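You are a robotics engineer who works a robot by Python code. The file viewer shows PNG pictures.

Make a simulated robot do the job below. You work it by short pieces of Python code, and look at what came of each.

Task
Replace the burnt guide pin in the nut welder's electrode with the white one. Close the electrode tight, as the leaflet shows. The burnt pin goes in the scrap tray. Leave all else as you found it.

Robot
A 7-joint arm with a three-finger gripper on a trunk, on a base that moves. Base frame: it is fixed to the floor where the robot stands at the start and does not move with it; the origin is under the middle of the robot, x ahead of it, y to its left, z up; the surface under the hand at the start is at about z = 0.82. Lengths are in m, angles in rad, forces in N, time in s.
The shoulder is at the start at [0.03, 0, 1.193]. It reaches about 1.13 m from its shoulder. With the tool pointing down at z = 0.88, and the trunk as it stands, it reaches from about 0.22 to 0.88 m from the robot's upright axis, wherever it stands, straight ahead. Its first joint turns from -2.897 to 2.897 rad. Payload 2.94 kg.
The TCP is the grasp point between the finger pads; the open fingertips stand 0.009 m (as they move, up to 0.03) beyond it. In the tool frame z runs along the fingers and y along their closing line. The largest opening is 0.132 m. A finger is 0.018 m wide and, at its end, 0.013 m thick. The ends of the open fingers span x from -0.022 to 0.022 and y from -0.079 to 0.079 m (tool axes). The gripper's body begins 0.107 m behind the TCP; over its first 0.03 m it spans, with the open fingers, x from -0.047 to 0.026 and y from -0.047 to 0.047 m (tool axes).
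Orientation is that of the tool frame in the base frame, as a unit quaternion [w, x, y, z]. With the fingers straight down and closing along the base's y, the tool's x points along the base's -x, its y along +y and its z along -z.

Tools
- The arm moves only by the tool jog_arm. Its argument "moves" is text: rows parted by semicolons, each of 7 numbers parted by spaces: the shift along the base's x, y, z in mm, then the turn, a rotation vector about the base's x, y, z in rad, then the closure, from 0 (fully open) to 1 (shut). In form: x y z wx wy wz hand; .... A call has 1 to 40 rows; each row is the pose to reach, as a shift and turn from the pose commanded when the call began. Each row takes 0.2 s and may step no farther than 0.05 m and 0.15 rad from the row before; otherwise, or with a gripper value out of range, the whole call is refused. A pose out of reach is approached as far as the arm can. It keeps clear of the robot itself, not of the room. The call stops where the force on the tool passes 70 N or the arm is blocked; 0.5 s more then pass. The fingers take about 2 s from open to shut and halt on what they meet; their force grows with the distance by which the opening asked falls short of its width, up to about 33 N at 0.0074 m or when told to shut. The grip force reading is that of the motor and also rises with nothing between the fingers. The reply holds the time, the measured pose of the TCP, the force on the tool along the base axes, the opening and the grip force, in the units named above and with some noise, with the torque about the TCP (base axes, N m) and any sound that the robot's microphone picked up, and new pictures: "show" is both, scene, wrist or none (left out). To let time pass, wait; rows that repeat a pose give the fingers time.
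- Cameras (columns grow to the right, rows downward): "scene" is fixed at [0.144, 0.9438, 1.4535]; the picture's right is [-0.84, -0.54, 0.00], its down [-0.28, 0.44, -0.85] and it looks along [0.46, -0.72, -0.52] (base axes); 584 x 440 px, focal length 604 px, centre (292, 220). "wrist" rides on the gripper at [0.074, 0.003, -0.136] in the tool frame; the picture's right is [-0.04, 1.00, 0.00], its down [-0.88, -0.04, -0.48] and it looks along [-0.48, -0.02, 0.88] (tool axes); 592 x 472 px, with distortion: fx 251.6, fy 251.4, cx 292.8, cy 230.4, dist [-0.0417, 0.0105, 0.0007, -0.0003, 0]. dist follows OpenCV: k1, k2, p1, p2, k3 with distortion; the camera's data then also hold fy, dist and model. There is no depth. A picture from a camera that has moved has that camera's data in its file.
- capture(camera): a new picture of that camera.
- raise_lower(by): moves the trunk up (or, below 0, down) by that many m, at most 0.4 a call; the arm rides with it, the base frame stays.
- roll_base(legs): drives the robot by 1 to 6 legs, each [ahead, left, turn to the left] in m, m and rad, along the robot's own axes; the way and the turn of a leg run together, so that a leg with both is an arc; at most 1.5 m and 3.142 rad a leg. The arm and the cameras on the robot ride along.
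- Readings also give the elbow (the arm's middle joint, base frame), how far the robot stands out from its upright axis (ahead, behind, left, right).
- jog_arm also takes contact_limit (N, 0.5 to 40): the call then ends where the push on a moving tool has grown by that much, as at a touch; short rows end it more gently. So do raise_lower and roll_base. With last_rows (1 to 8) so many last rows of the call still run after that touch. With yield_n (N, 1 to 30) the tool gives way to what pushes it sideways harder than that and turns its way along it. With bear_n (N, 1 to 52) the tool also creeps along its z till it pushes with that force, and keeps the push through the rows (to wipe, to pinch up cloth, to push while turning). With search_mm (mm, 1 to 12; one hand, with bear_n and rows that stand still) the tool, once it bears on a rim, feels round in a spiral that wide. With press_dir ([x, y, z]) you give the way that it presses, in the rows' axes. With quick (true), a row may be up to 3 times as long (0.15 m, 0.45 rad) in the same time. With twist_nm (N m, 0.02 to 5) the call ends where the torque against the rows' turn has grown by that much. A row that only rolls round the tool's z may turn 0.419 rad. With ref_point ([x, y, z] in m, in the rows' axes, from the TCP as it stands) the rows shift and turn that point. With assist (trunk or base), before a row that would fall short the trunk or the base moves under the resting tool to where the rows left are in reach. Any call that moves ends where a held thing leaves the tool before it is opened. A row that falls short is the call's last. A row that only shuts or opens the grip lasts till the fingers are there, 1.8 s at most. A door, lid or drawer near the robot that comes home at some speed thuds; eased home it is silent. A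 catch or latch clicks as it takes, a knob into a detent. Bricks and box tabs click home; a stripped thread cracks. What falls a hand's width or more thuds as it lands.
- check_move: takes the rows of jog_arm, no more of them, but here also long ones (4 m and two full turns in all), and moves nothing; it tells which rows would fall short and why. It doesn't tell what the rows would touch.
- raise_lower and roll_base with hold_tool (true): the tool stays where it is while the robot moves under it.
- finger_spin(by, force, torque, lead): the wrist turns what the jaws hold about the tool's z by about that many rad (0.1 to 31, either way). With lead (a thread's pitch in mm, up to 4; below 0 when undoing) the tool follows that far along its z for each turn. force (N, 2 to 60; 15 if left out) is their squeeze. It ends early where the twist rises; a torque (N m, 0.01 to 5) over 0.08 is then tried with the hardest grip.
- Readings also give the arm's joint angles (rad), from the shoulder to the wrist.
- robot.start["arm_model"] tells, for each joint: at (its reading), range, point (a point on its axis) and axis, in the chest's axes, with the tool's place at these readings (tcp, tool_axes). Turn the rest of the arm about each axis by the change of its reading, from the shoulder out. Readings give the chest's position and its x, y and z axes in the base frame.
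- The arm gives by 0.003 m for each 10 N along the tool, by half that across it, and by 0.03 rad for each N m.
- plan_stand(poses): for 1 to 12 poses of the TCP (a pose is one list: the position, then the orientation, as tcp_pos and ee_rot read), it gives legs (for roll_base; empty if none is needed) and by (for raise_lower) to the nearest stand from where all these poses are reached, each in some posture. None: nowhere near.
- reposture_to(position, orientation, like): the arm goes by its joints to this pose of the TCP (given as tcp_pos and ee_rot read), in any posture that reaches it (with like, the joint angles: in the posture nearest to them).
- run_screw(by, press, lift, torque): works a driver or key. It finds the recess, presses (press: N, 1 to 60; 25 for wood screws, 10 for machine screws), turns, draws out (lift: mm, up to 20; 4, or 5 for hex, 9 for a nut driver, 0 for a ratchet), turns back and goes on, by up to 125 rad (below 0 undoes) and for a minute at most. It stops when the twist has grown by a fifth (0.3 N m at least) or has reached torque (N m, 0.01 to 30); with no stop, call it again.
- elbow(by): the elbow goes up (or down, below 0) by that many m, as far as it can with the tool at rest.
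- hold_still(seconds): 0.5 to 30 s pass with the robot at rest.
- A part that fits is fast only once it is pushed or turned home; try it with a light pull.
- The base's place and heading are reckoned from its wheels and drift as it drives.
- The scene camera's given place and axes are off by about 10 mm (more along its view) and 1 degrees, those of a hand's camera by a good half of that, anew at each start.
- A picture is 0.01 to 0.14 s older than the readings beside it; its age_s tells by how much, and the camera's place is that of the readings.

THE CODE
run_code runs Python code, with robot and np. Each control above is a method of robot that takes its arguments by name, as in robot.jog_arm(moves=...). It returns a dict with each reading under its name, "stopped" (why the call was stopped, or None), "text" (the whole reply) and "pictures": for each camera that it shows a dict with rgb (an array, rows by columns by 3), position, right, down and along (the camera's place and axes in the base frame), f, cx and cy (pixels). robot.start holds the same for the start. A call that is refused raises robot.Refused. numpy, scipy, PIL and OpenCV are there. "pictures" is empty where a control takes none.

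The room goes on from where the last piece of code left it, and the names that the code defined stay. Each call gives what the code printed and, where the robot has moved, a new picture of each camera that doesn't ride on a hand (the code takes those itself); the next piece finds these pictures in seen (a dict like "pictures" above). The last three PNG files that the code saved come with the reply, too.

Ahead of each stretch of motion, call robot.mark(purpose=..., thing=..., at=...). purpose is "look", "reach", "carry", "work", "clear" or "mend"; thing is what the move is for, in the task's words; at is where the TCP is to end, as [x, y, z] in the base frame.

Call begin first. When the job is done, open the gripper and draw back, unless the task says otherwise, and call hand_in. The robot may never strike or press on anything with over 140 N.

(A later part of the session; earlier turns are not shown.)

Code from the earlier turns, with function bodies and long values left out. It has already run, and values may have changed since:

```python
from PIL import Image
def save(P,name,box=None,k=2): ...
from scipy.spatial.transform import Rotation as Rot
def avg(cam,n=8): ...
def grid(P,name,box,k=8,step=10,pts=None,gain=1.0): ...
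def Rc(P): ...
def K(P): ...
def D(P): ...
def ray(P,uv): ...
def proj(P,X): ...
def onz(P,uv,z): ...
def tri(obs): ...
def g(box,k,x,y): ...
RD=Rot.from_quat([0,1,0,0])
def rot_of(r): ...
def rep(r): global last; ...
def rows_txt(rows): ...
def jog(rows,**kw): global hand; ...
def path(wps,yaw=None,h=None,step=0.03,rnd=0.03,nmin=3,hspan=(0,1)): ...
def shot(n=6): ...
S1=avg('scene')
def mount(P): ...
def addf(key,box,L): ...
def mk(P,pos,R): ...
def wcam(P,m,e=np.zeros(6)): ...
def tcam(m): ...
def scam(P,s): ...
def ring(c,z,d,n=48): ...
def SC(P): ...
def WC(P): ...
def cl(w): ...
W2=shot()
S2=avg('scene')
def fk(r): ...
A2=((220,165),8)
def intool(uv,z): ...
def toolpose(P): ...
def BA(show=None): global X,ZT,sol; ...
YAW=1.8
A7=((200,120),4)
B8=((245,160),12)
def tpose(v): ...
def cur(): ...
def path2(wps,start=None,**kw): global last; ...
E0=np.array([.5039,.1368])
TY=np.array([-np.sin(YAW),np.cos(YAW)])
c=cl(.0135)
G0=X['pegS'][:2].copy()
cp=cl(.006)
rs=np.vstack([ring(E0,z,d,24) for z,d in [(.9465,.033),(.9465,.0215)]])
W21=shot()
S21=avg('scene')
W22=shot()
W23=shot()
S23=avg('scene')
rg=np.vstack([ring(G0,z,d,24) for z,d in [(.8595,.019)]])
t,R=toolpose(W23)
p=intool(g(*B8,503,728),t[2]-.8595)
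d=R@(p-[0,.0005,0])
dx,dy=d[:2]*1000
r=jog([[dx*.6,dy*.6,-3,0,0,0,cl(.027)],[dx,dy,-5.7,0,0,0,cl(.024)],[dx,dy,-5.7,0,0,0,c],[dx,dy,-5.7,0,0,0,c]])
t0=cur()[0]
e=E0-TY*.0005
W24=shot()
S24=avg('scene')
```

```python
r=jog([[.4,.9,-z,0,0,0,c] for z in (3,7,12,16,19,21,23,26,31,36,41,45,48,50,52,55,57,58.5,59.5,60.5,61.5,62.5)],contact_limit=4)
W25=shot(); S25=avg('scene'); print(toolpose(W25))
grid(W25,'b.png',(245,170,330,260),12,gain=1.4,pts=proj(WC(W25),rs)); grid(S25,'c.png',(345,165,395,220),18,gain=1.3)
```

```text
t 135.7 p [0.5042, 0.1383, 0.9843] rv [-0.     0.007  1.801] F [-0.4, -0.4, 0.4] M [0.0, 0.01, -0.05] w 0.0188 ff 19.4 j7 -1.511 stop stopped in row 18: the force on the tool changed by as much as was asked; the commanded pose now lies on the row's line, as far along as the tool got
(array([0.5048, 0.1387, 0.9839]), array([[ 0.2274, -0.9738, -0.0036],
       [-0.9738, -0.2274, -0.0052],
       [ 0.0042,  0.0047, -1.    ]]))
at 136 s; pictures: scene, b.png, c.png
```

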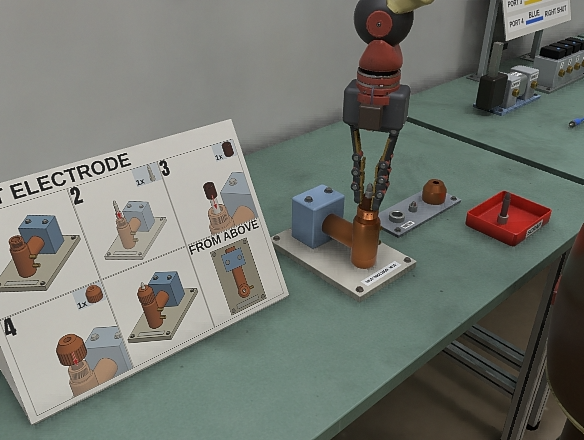

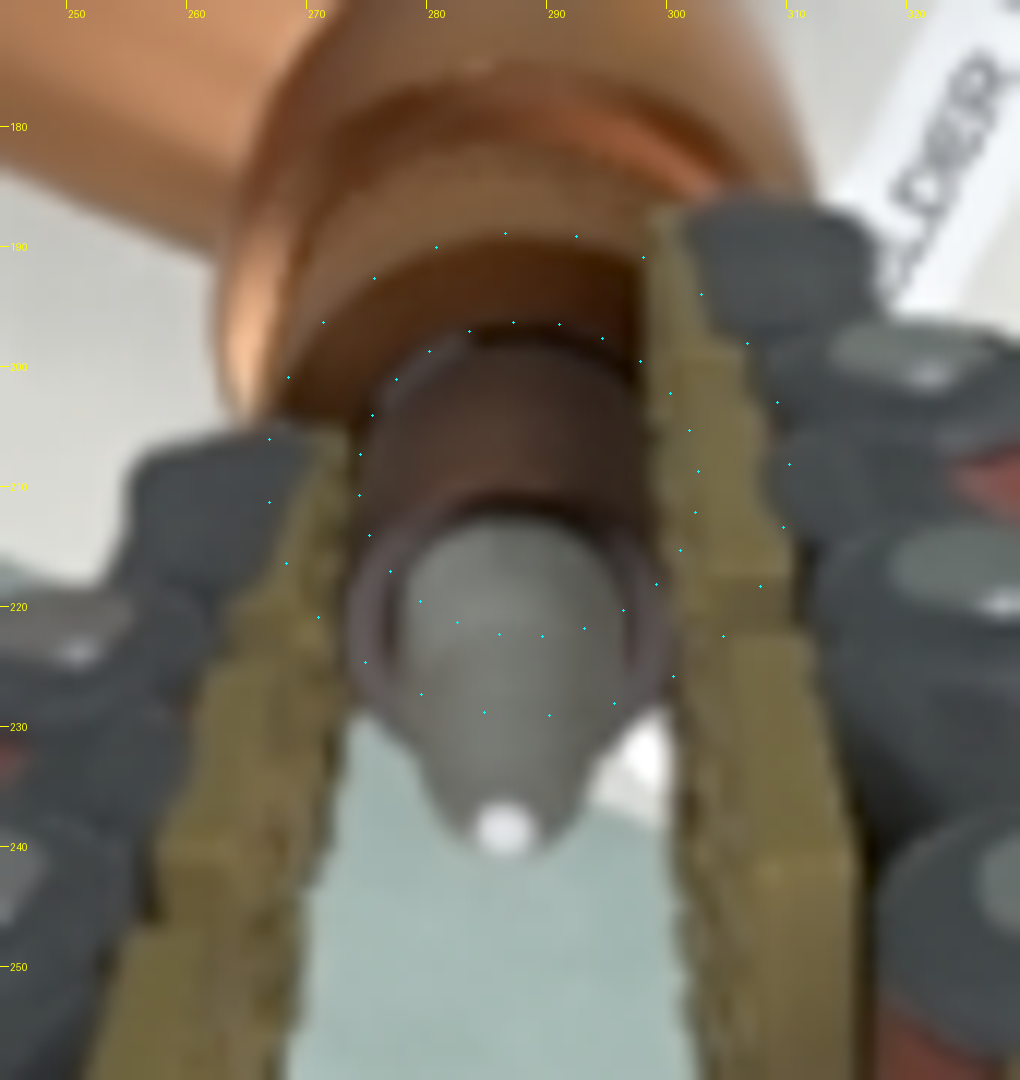

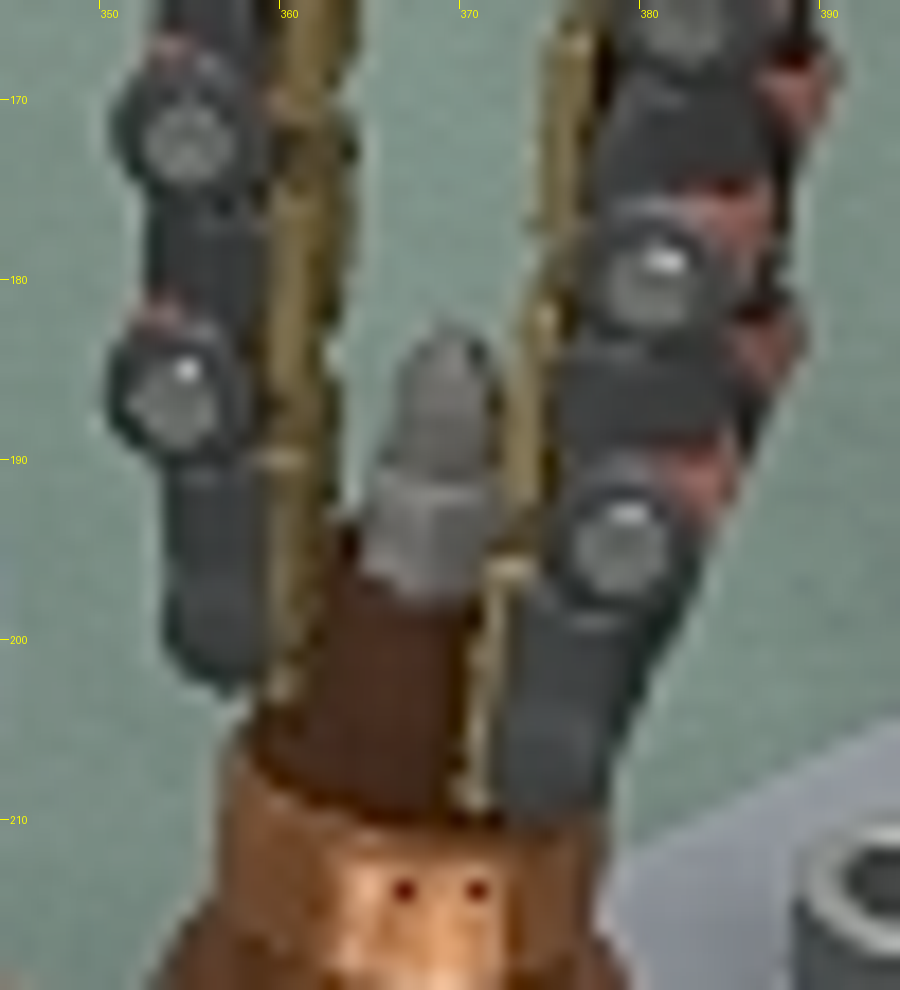

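```python
r=jog([[-.3,-.9,-z,0,0,0,c] for z in (0,1,3,5,6,7,8,9,10)],contact_limit=4)
W25=shot(); S25=avg('scene'); print(toolpose(W25))
grid(W25,'b.png',(245,170,330,260),12,gain=1.4,pts=proj(WC(W25),rs)); grid(S25,'c.png',(345,165,395,220),18,gain=1.3)
```

```text
t 137.7 p [0.5044, 0.1368, 0.9769] rv [-0.     0.009  1.799] F [-0.8, -0.1, -0.2] M [0.0, 0.03, -0.04] w 0.0188 ff 19.1 j7 -1.515 stop stopped in row 8: the force on the tool changed by as much as was asked; the commanded pose now lies on the row's line, as far along as the tool got
(array([0.5039, 0.1379, 0.9772]), array([[ 0.2267, -0.974 , -0.0057],
       [-0.974 , -0.2267, -0.0057],
       [ 0.0043,  0.0068, -1.    ]]))
at 138 s; pictures: scene, b.png, c.png
```

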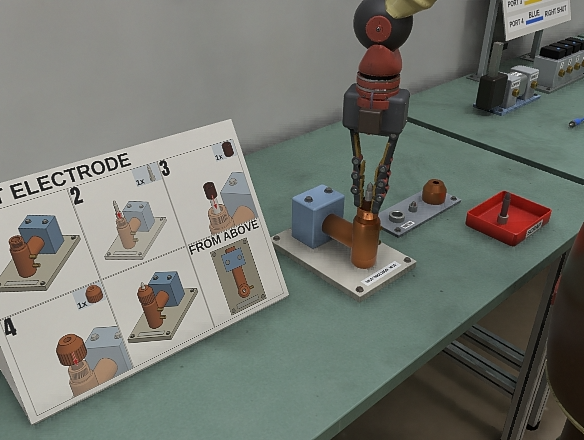

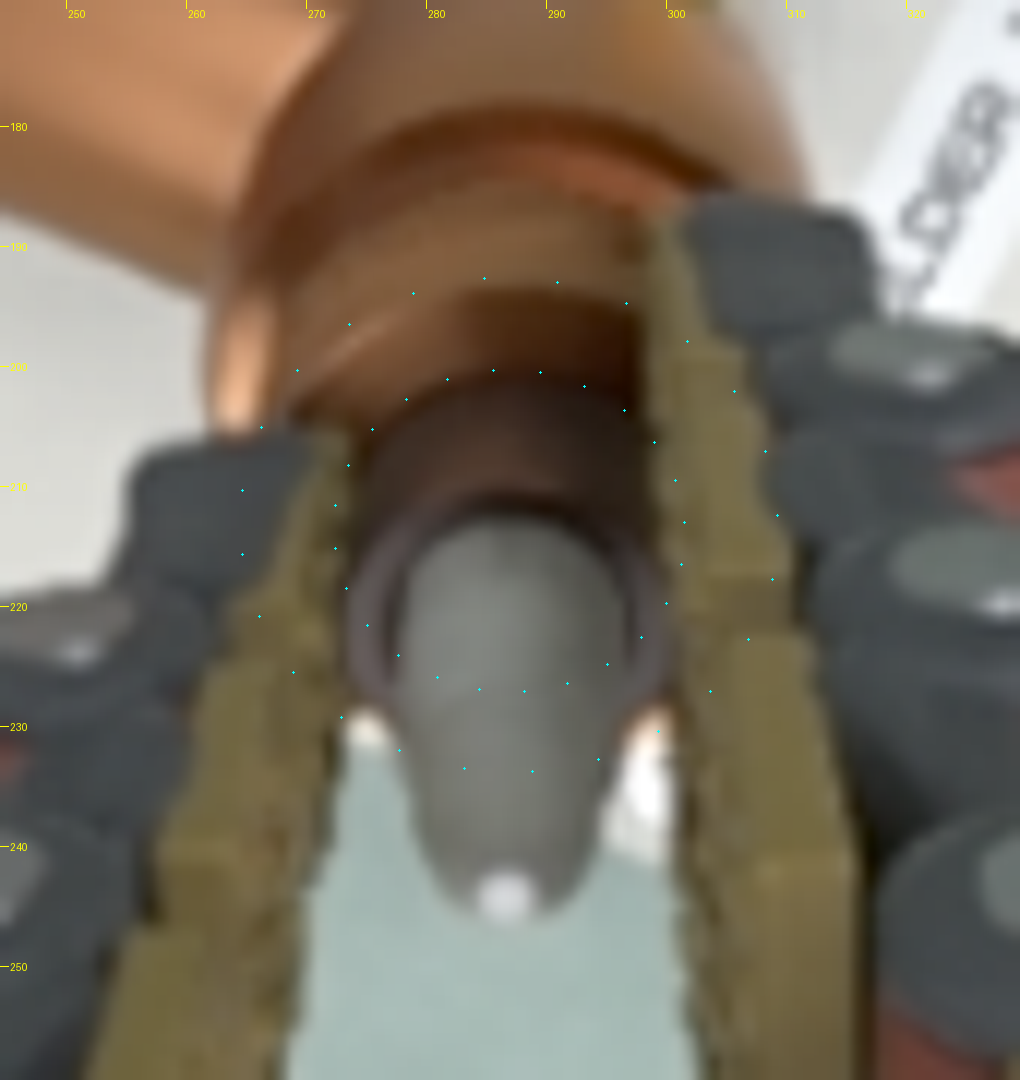

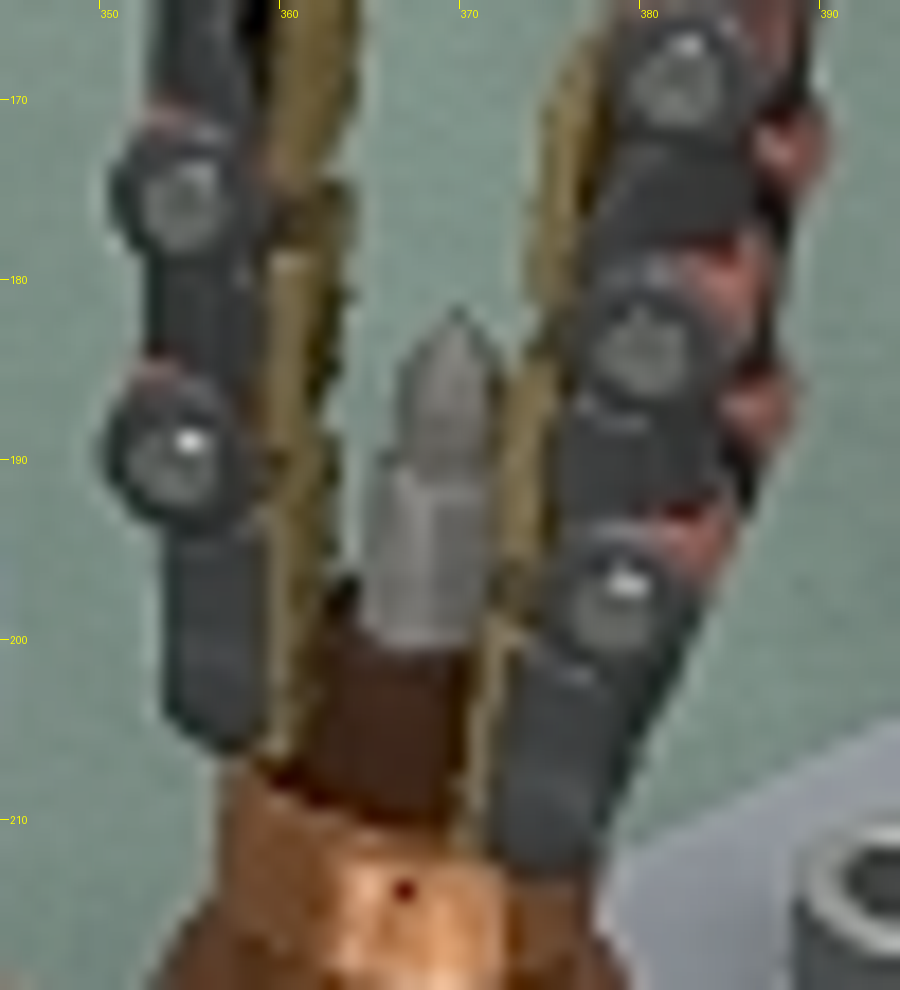

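```python
robot.mark(purpose='clear',thing='sleeve',at=[.504,.137,1.04])
jog([[0,0,.5,0,0,0,cl(.031)]])
W26=shot()
t,R=tpose('W7'); CC=t+R@intool(g(*A7,347,481),-.005); print(CC)
robot.mark(purpose='reach',thing='electrode cap',at=[*CC[:2],0.8605])
t0=cur()[0]
jog(path2([[*t0[:2],1.06],[*CC[:2],.97],[*CC[:2],.872]],yaw=YAW,h=cl(.064),step=.04,rnd=.04,hspan=(.3,.65)))
W27=shot(); S27=avg('scene'); print(toolpose(W27))
grid(W26,'a.png',(245,170,330,260),12,gain=1.4);grid(W27,'b.png',(220,165,360,300),8); grid(S27,'c.png',(345,175,395,230),18,gain=1.5)
```

```text
t 138.5 p [0.5046, 0.1373, 0.9774] rv [-0.     0.009  1.799] F [0.1, -0.5, -0.9] M [0.02, -0.02, -0.01] w 0.0313 ff 0.1 j7 -1.513 stop None
[ 0.4878 -0.1571  0.8655]
t 143.2 p [0.4885, -0.1557, 0.871] rv [-0.    -0.005  1.802] F [-0.2, 0.5, -0.4] M [-0.02, 0.02, -0.02] w 0.0643 ff 0.0 j7 -2.142 stop None
(array([ 0.4886, -0.1556,  0.8714]), array([[ 0.2282, -0.9736,  0.0027],
       [-0.9736, -0.2282,  0.0014],
       [-0.0008, -0.0029, -1.    ]]))
at 143 s; pictures: scene, a.png, b.png, c.png
```

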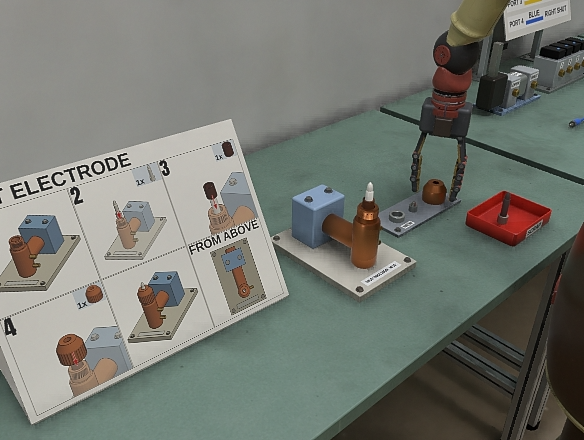

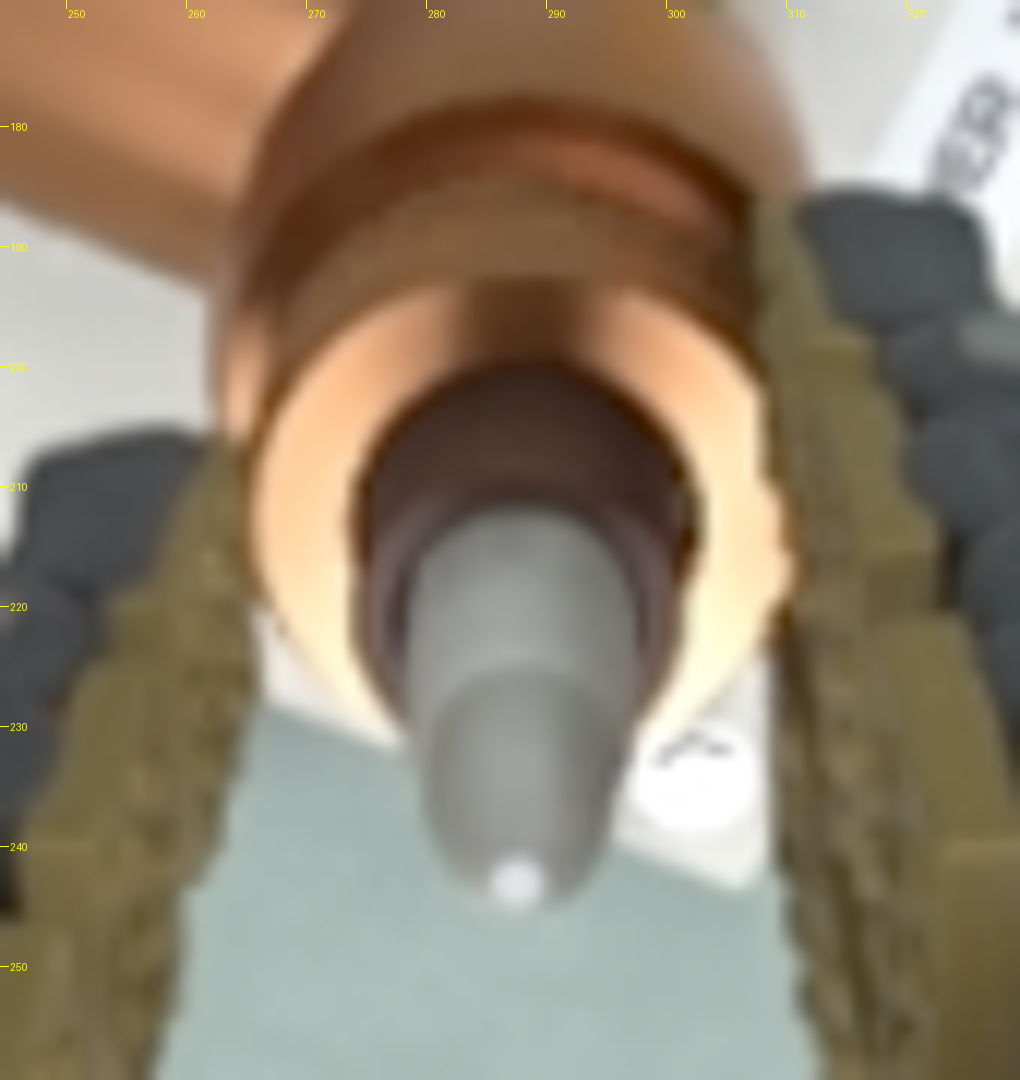

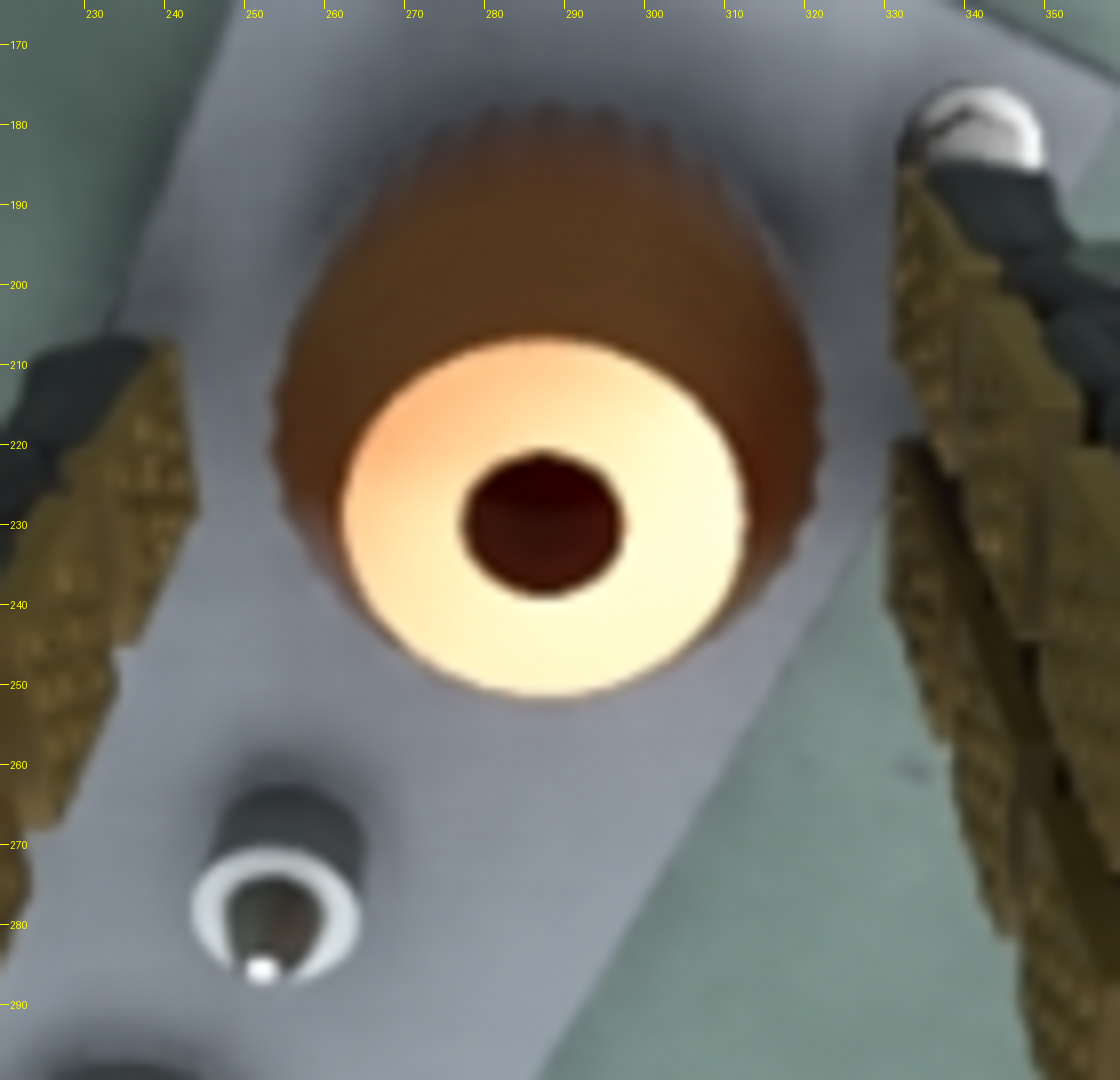

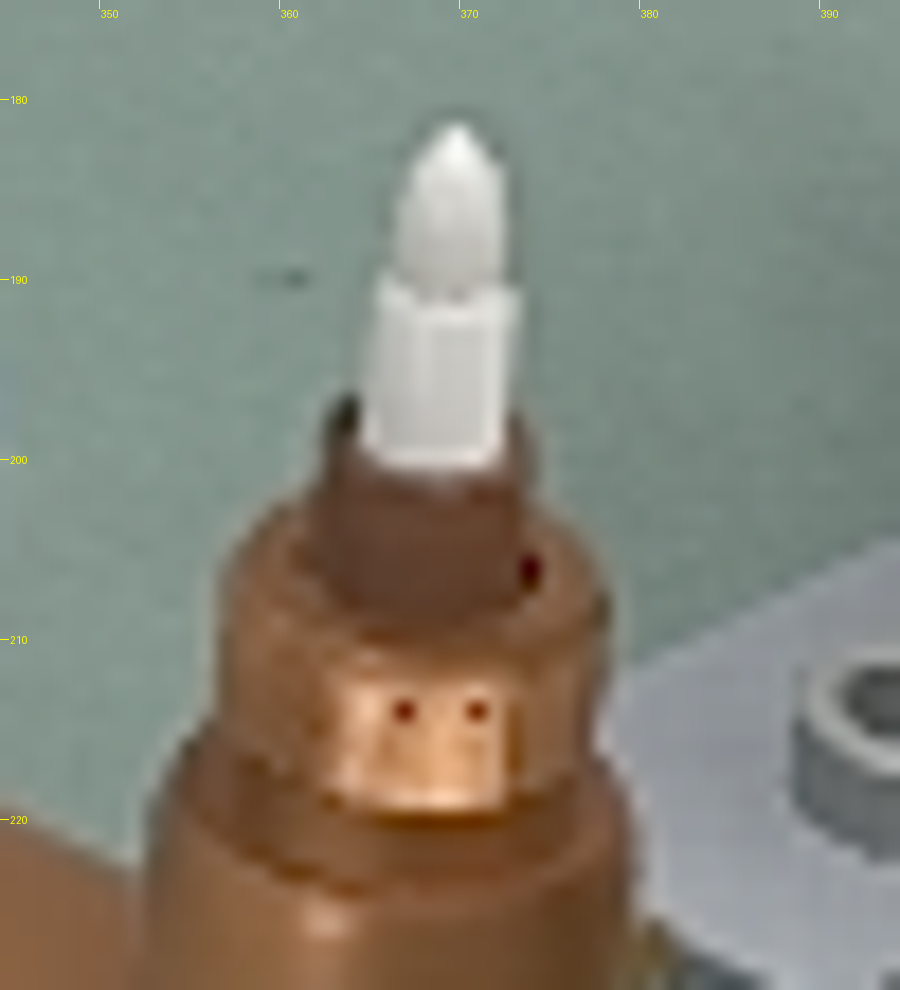

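```python
t,R=toolpose(W27); p=intool(g(*A2,544,524),t[2]-.8655); d=R@(p-[0,.0002,0]); print(p,d)
dx,dy=d[:2]*1000
rv=((Rot.from_rotvec([0,0,YAW])*RD)*Rot.from_matrix(R).inv()).as_rotvec()*.6
r=jog([[dx*.5,dy*.5,-4,*rv,cl(.060)],[dx,dy,-8.5,*rv,cl(.056)],[dx,dy,-10.7,*rv,cl(.056)],[dx,dy,-10.7,*rv,1],[dx,dy,-10.7,*rv,1]])
t0,R0=cur(); print(t0,R0)
assert .044<r['grip_width']<.049 and r['finger_force']>25
robot.mark(purpose='carry',thing='electrode cap onto the electrode',at=[*E0,0.974])
jog(path2([[*t0[:2],.97],[.501,.06,1.06],[*E0,1.06],[*E0,1.034]],yaw=2.82,step=.04,rnd=.04))
W28=shot(); S28=avg('scene'); print(toolpose(W28))
grid(W28,'b.png',(220,135,360,280),7,pts=proj(WC(W28),rs)); grid(S28,'c.png',(330,135,410,245),10,gain=1.4)
```

```text
[0.0005 0.001  0.0059] [-0.0006 -0.0006 -0.0059]
t 145.4 p [0.4874, -0.1576, 0.8621] rv [ 0.002 -0.002  1.802] F [1.0, 0.5, 2.2] M [-0.02, -0.11, 0.01] w 0.047 ff 32.3 j7 -2.143 stop None
[ 0.4869 -0.1572  0.8627] [[ 0.2274 -0.9738 -0.0005]
 [-0.9738 -0.2274  0.0025]
 [-0.0025 -0.0001 -1.    ]]
t 149.9 p [0.502, 0.1354, 1.0339] rv [-0.003 -0.006  2.818] F [-0.4, -0.6, -3.4] M [-0.01, -0.03, 0.0] w 0.047 ff 32.7 j7 -2.546 stop None
(array([0.5026, 0.1352, 1.0341]), array([[ 0.9479, -0.3186,  0.003 ],
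       [-0.3186, -0.9479,  0.0025],
       [ 0.0021, -0.0033, -1.    ]]))
at 150 s; pictures: scene, b.png, c.png
```

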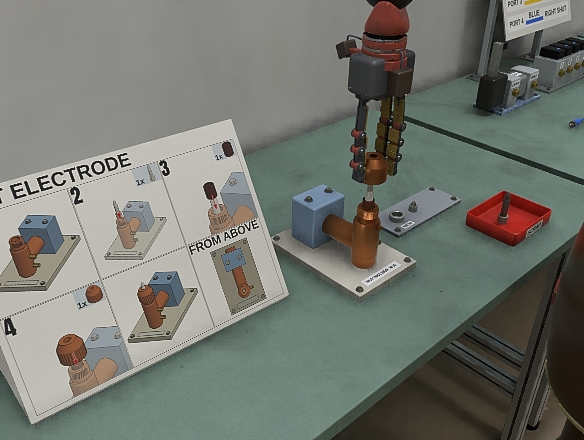

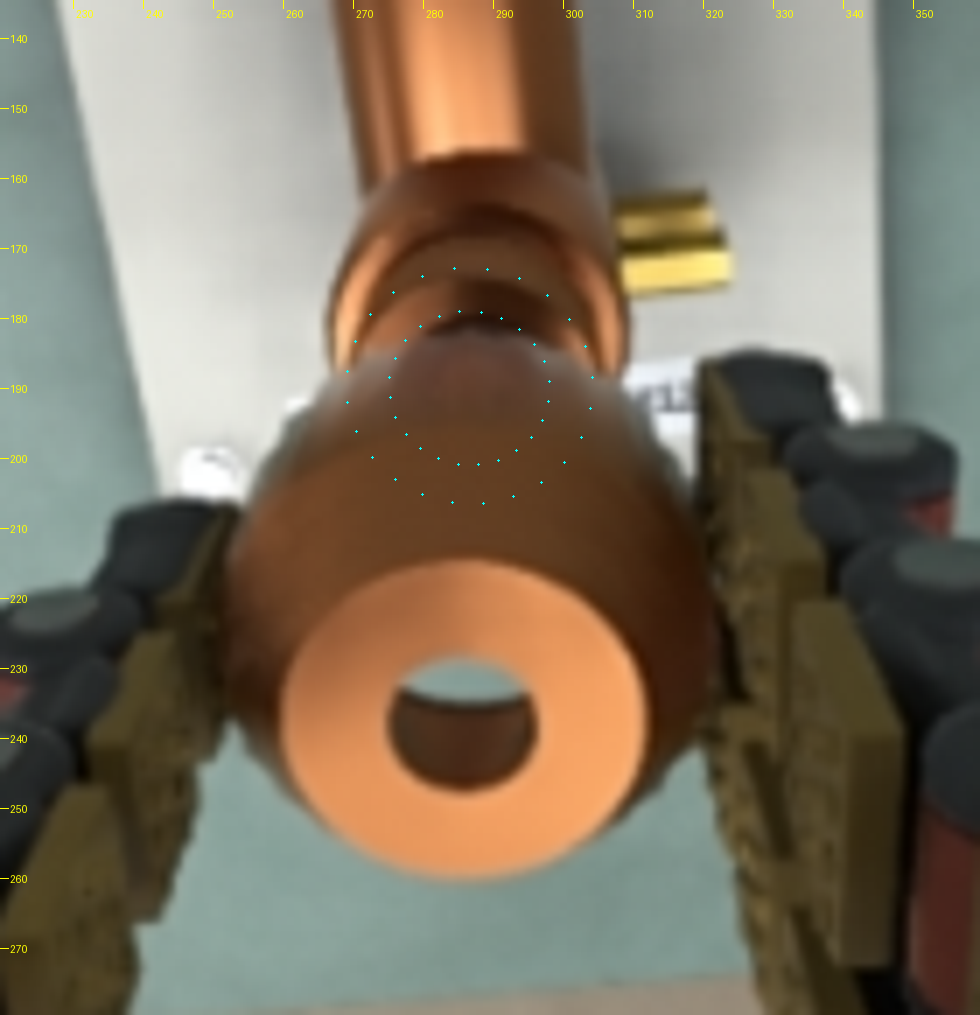

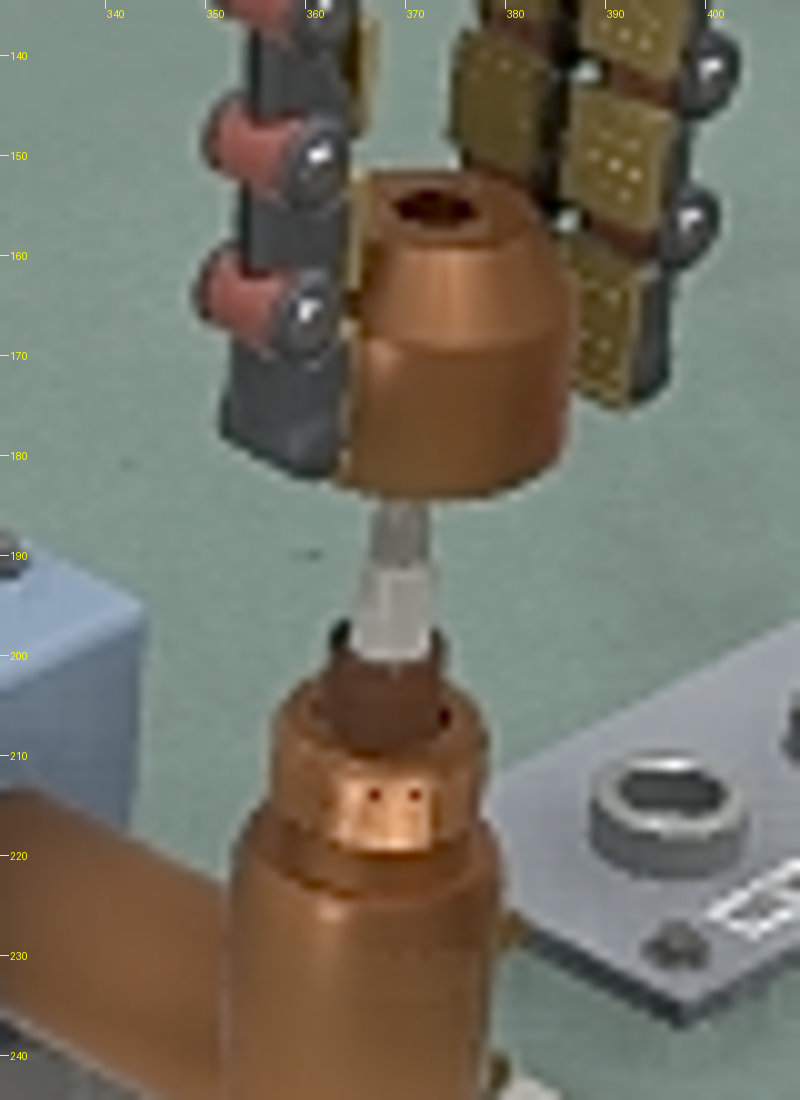

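```python
t,R=toolpose(W28)
rv=((Rot.from_rotvec([0,0,2.82])*RD)*Rot.from_matrix(R).inv()).as_rotvec()*.7; print(rv)
r=jog([[.9,1.0,-z,*rv,1] for z in (3,8,13,18,23,28,33,38,42,45,48,50,52,54,56,58,59.5,61,62,63,64)],contact_limit=5)
W29=shot(); S29=avg('scene'); print(toolpose(W29))
grid(W29,'b.png',(220,165,360,300),8); grid(S29,'c.png',(325,160,405,250),10,gain=1.3)
```

```text
[-0.0017  0.0021  0.0019]
t 153.2 p [0.5052, 0.1358, 0.9823] rv [-0.003 -0.006  2.818] F [0.2, -0.2, -3.3] M [0.01, 0.0, 0.01] w 0.047 ff 32.7 j7 -2.546 stop stopped in row 14: the force on the tool changed by as much as was asked; the commanded pose now lies on the row's line, as far along as the tool got
(array([0.5049, 0.1353, 0.9825]), array([[ 0.9481, -0.3178,  0.0034],
       [-0.3178, -0.9481,  0.0027],
       [ 0.0024, -0.0036, -1.    ]]))
at 153 s; pictures: scene, b.png, c.png
```

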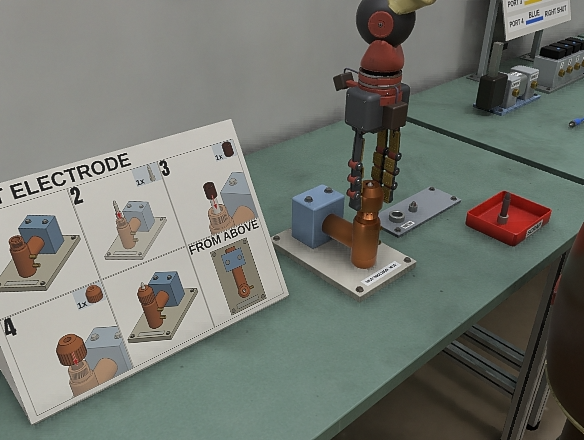

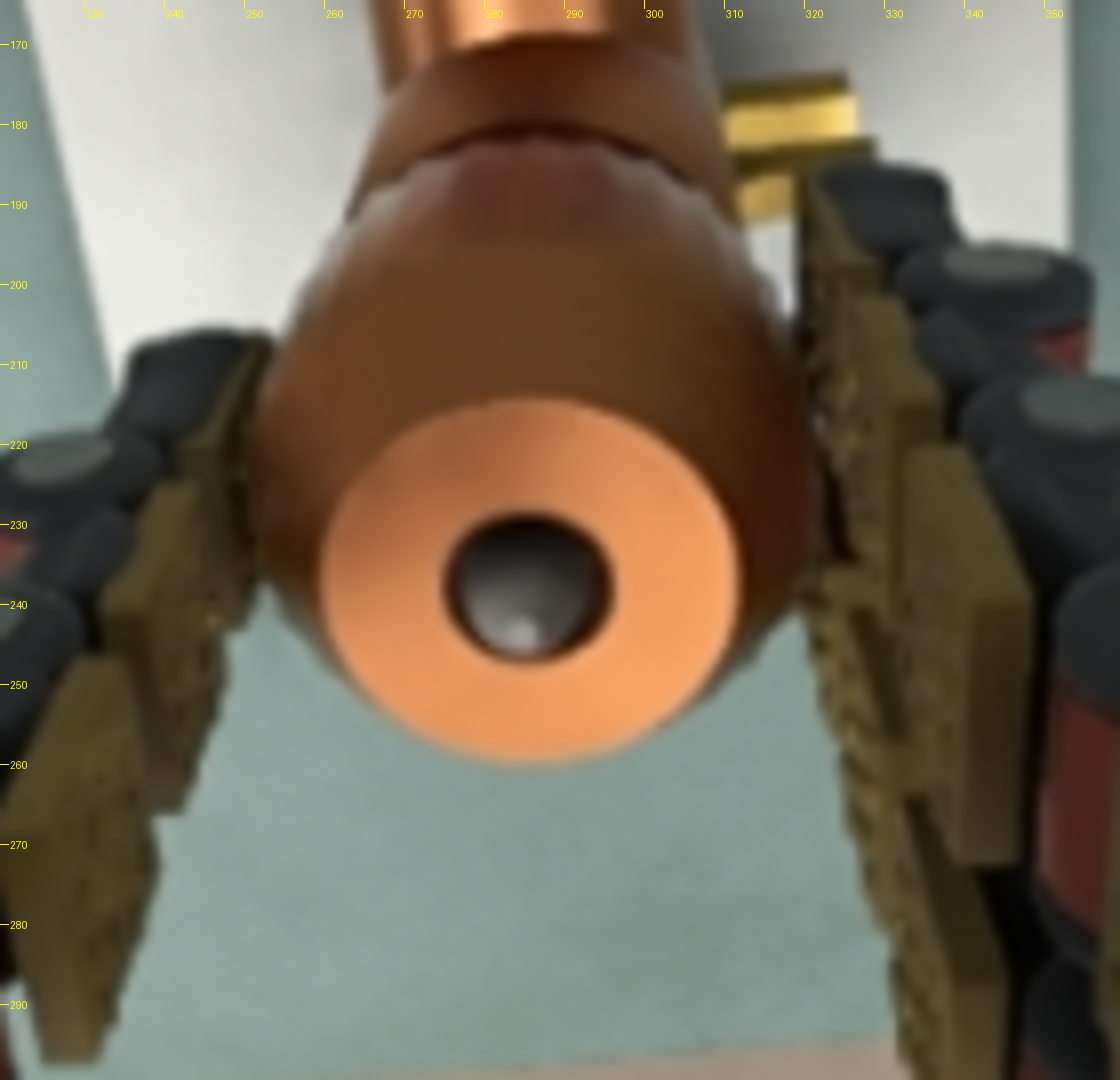

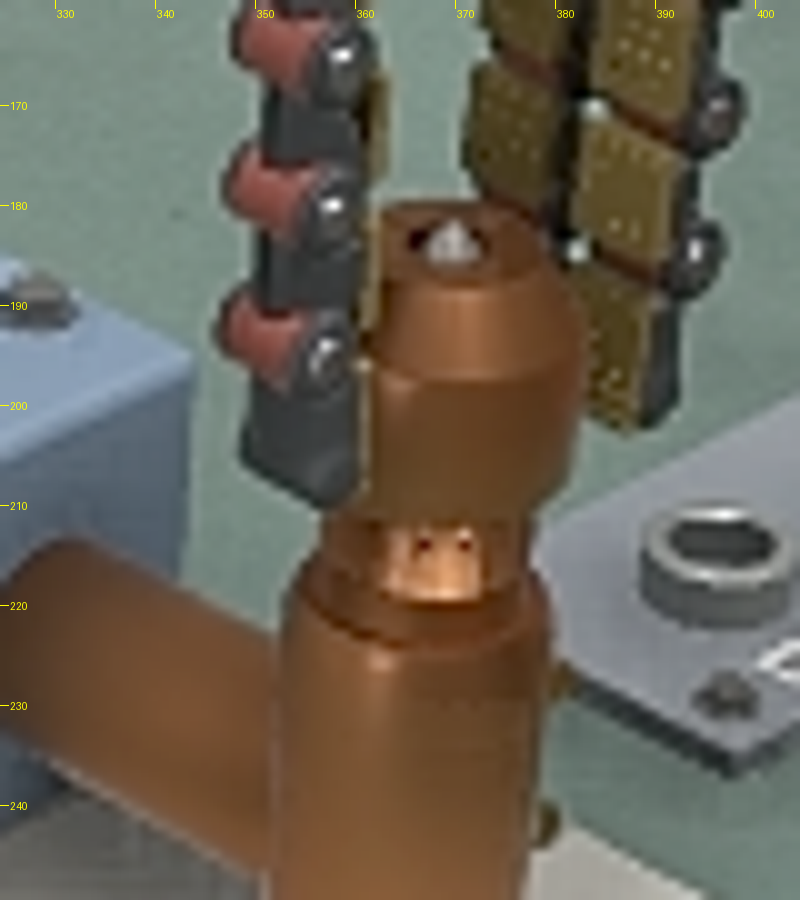

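```python
r=jog([[-1.2,.6,-z,0,0,0,1] for z in (0,0.5,2,4,6,7.5,8.5,9.5,10.5,11.5,12.5)],contact_limit=6)
W29=shot(); S29=avg('scene'); print(toolpose(W29))
grid(W29,'b.png',(220,165,360,300),8); grid(S29,'c.png',(325,160,405,250),10,gain=1.3)
```

```text
t 155.6 p [0.5037, 0.1371, 0.9729] rv [-0.006 -0.003  2.818] F [2.4, -0.7, -4.5] M [-0.04, -0.02, -0.02] w 0.047 ff 32.7 j7 -2.541 stop stopped in row 9: the force on the tool changed by as much as was asked; the commanded pose now lies on the row's line, as far along as the tool got
(array([0.5039, 0.1371, 0.9724]), array([[ 0.9481, -0.3179,  0.003 ],
       [-0.318 , -0.9481,  0.0009],
       [ 0.0026, -0.0018, -1.    ]]))
at 156 s; pictures: scene, b.png, c.png
```

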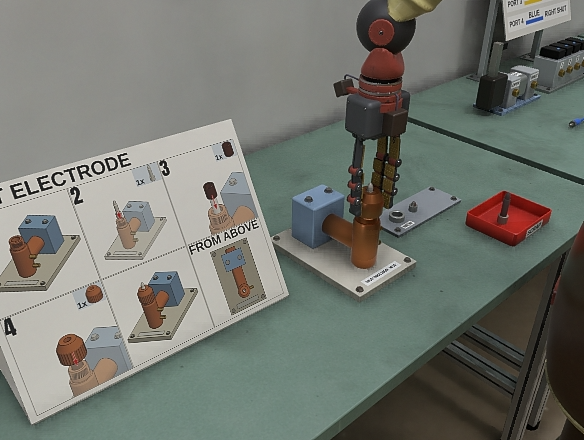

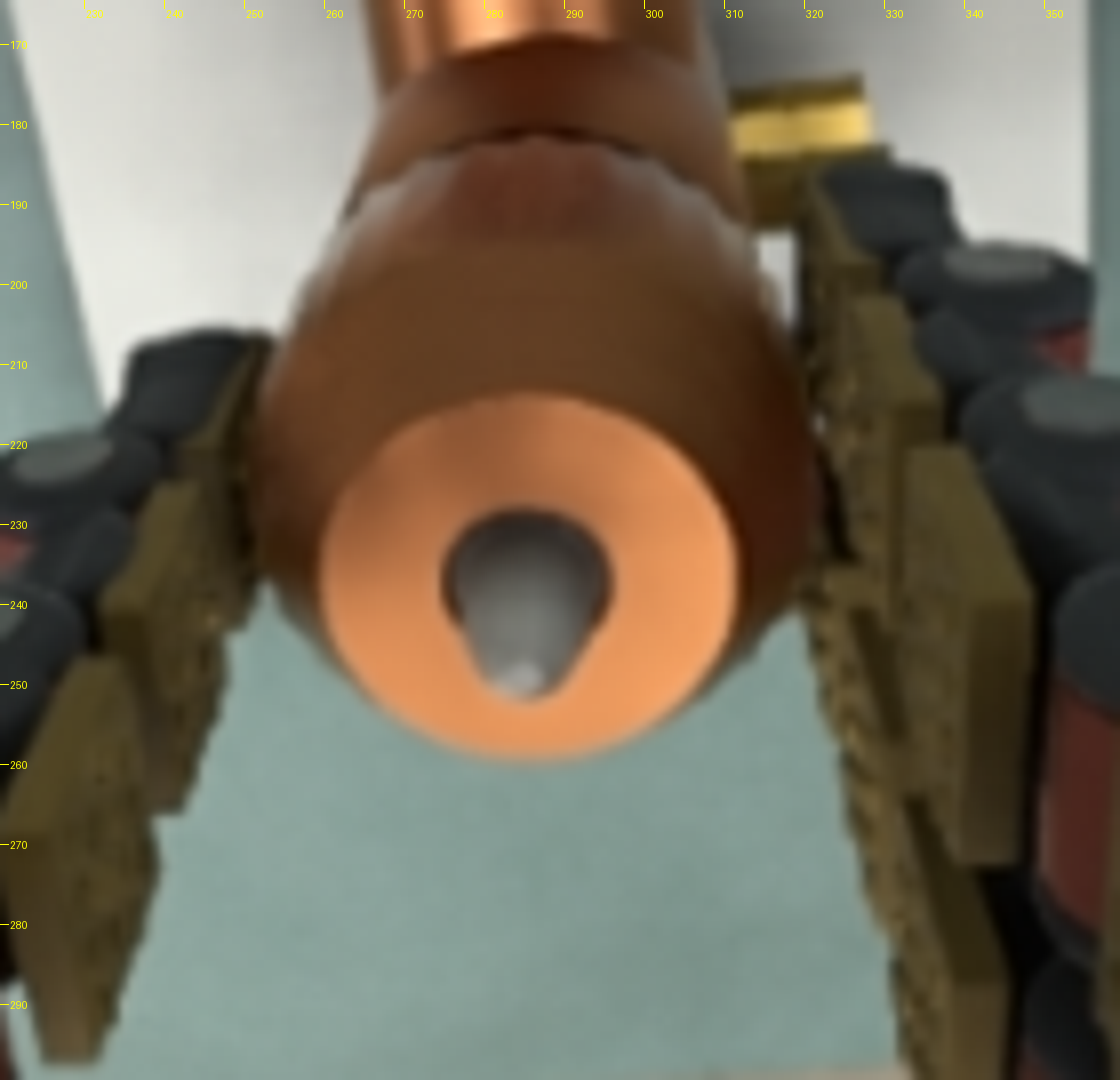

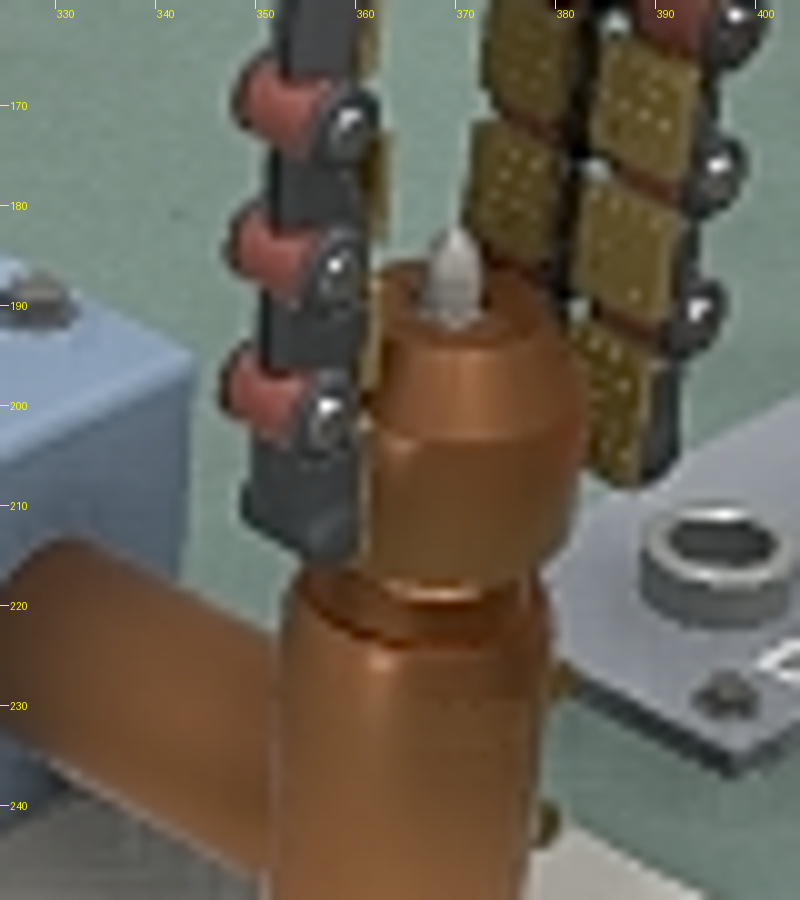

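```python
robot.mark(purpose='work',thing='electrode cap (screw tight)',at=[.504,.137,0.9655])
r=jog([[.4,-.1,-1,0,0,0,1],[.4,-.1,-1.6,0,0,0,1]])
r=rep(robot.finger_spin(by=30,force=25,torque=1.0,lead=1.8))
print(r['text'])
W30=shot(); print(toolpose(W30)[0]); S30=avg('scene')
grid(W30,'b.png',(220,165,360,300),8); grid(S30,'c.png',(325,160,405,250),10,gain=1.3)
```

```text
t 156.0 p [0.5037, 0.1371, 0.9729] rv [-0.006 -0.003  2.818] F [-0.3, -1.7, -1.9] M [-0.04, -0.05, 0.06] w 0.047 ff 32.2 j7 -2.541 stop None
t 211.0 p [0.5019, 0.1372, 0.9661] rv [-0.002 -0.002  0.016] F [0.3, -0.2, -0.2] M [0.0, 0.03, -0.02] w 0.0705 ff 0.0 j7 0.271 stop it turns too hard, or the strokes slip, at about 0.81 N m
time_s: 211.0
tcp_pos: [0.5019, 0.1372, 0.9661]
ee_rot: [0.001, -0.008, 1.0, -0.001]
contact_force: [0.3, -0.2, -0.2]
mean force: [-0.47, 0.26, -0.31]
moment: [0.0, 0.03, -0.02]
grip_width: 0.0705
finger_force: 0.0
joint angles: [-0.283, 0.117, 0.642, 1.761, -0.005, 0.614, 0.271]
elbow: [0.2322, 0.0573, 1.5489]
trunk travel left (down, up): [-0.257, 0.283]
robot x, y, heading: [-0.0014, -0.0007, -0.004]
stands out: [0.562, 0.27, 0.278, 0.27]
chest position: [0.0043, 0.003, 1.1921]
chest axes: [[1.0, 0.0, -0.0039], [0.0, 1.0, -0.002], [0.0039, 0.002, 1.0]]
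fingers rolled: 18.972
strokes: 9
stopped: it turns too hard, or the strokes slip, at about 0.81 N m
[0.5018 0.1372 0.966 ]
at 211 s; pictures: scene, b.png, c.png
```

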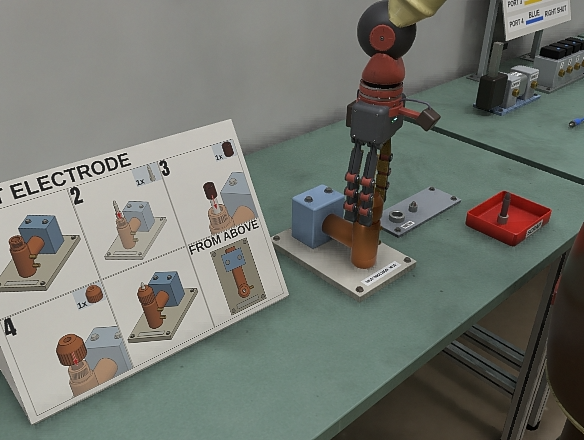

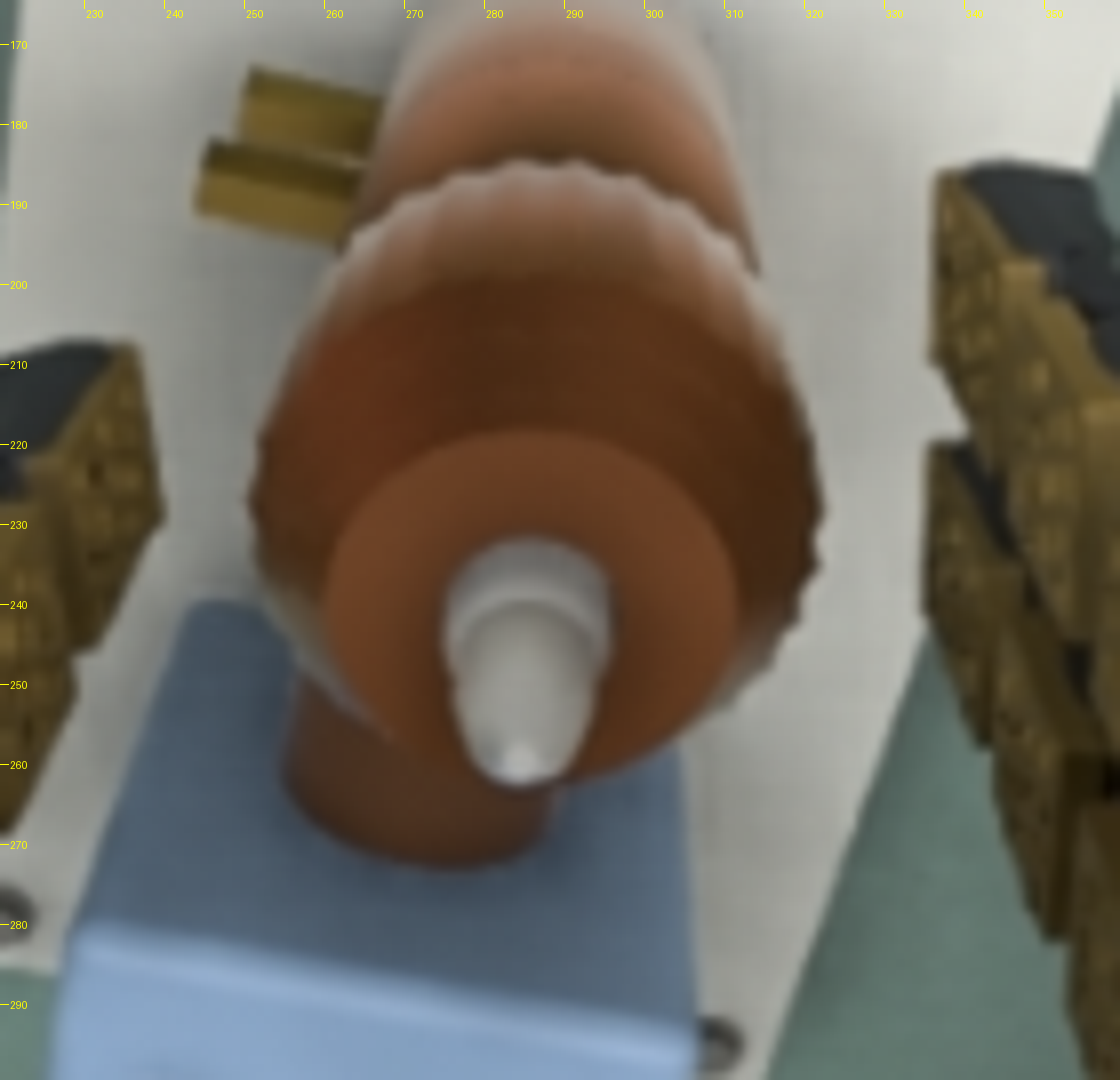

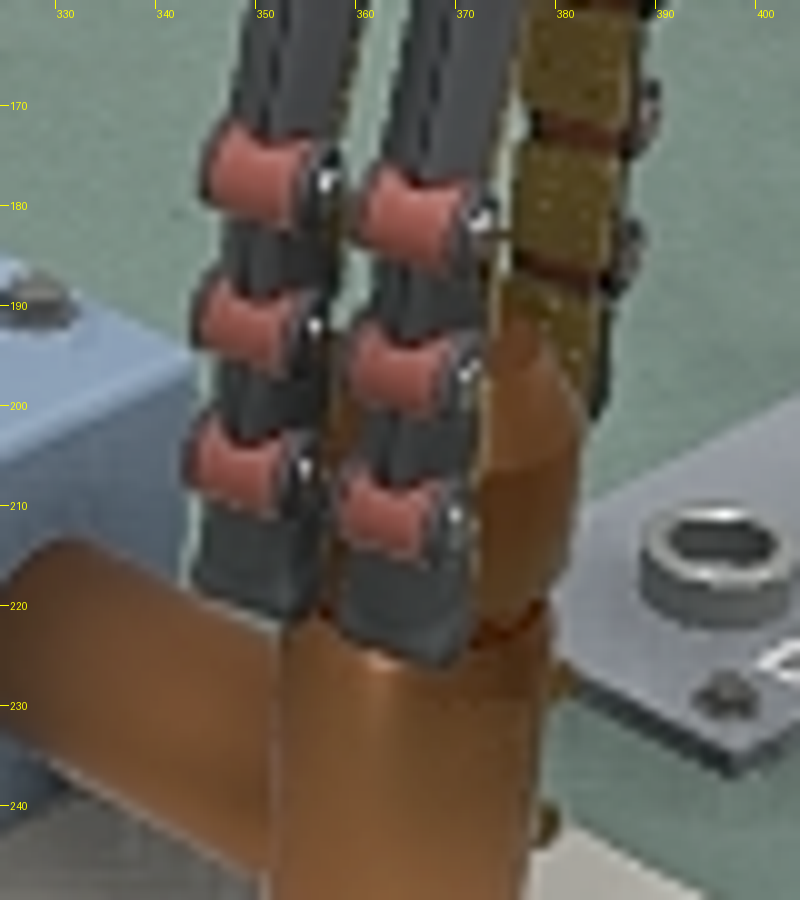

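```python
S30=avg('scene',16)
def crop(P,b,k): 
    a=(255*(P['rgb']/255.)**(1/1.4)).astype(np.uint8)
    return np.array(Image.fromarray(a).crop(b).resize(((b[2]-b[0])*k,(b[3]-b[1])*k),Image.BICUBIC))
b=(366,185,390,232)
Image.fromarray(np.hstack([crop(P,b,20) for P in (S1,S2,S30)])).save('a.png')
for x in (373,375,377):
    for P in (S1,S2,S30): print(x,P['rgb'][215:228,x,0])
for x in (377,379):
    for P in (S1,S2,S30): print(x,P['rgb'][188:210,x,0])
b=(245,175,330,270)
Image.fromarray(np.hstack([crop(P,b,9) for P in (W2,W30)])).save('b.png')
```

```text
373 [75 75 75 75 74 76 75 46 51 49 64 59 64]
373 [51 52 52 54 55 56 57 29 34 43 56 52 58]
373 [52 53 55 56 56 58 55 40 43 43 56 52 58]
375 [70 70 70 70 70 72 62 64 39 53 55 56 56]
375 [59 59 60 61 61 63 54 55 39 48 48 50 51]
375 [58 58 59 59 59 60 55 60 37 47 47 50 50]
377 [68 67 66 68 71 71 53 45 59 58 55 54 54]
377 [60 60 60 61 64 65 49 43 55 54 51 50 50]
377 [58 57 59 59 62 61 49 40 55 54 50 50 50]
377 [ 98 106 114  99  72  84  89  91  92  86  85  84  84  83  83  82  80  80  77  72  72  72]
377 [21 81 57 61 63 61 68 66 63 79 75 75 73 73 70 71 69 70 67 61 62 62]
377 [45 50 44 52 69 70 70 69 68 81 77 76 77 76 74 72 72 71 67 55 55 55]
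379 [ 96  99  98 102 116 103  97  77  90  91  89  86  85  83  81  81  80  79  70  68  68  68]
379 [29 47 55 55 55 59 68 90 94 87 84 79 78 75 74 72 72 71 64 62 62 61]
379 [50 61 52 41 72 62 74 87 93 87 83 80 78 76 74 73 72 71 61 59 60 59]
at 211 s; pictures: a.png, b.png
```

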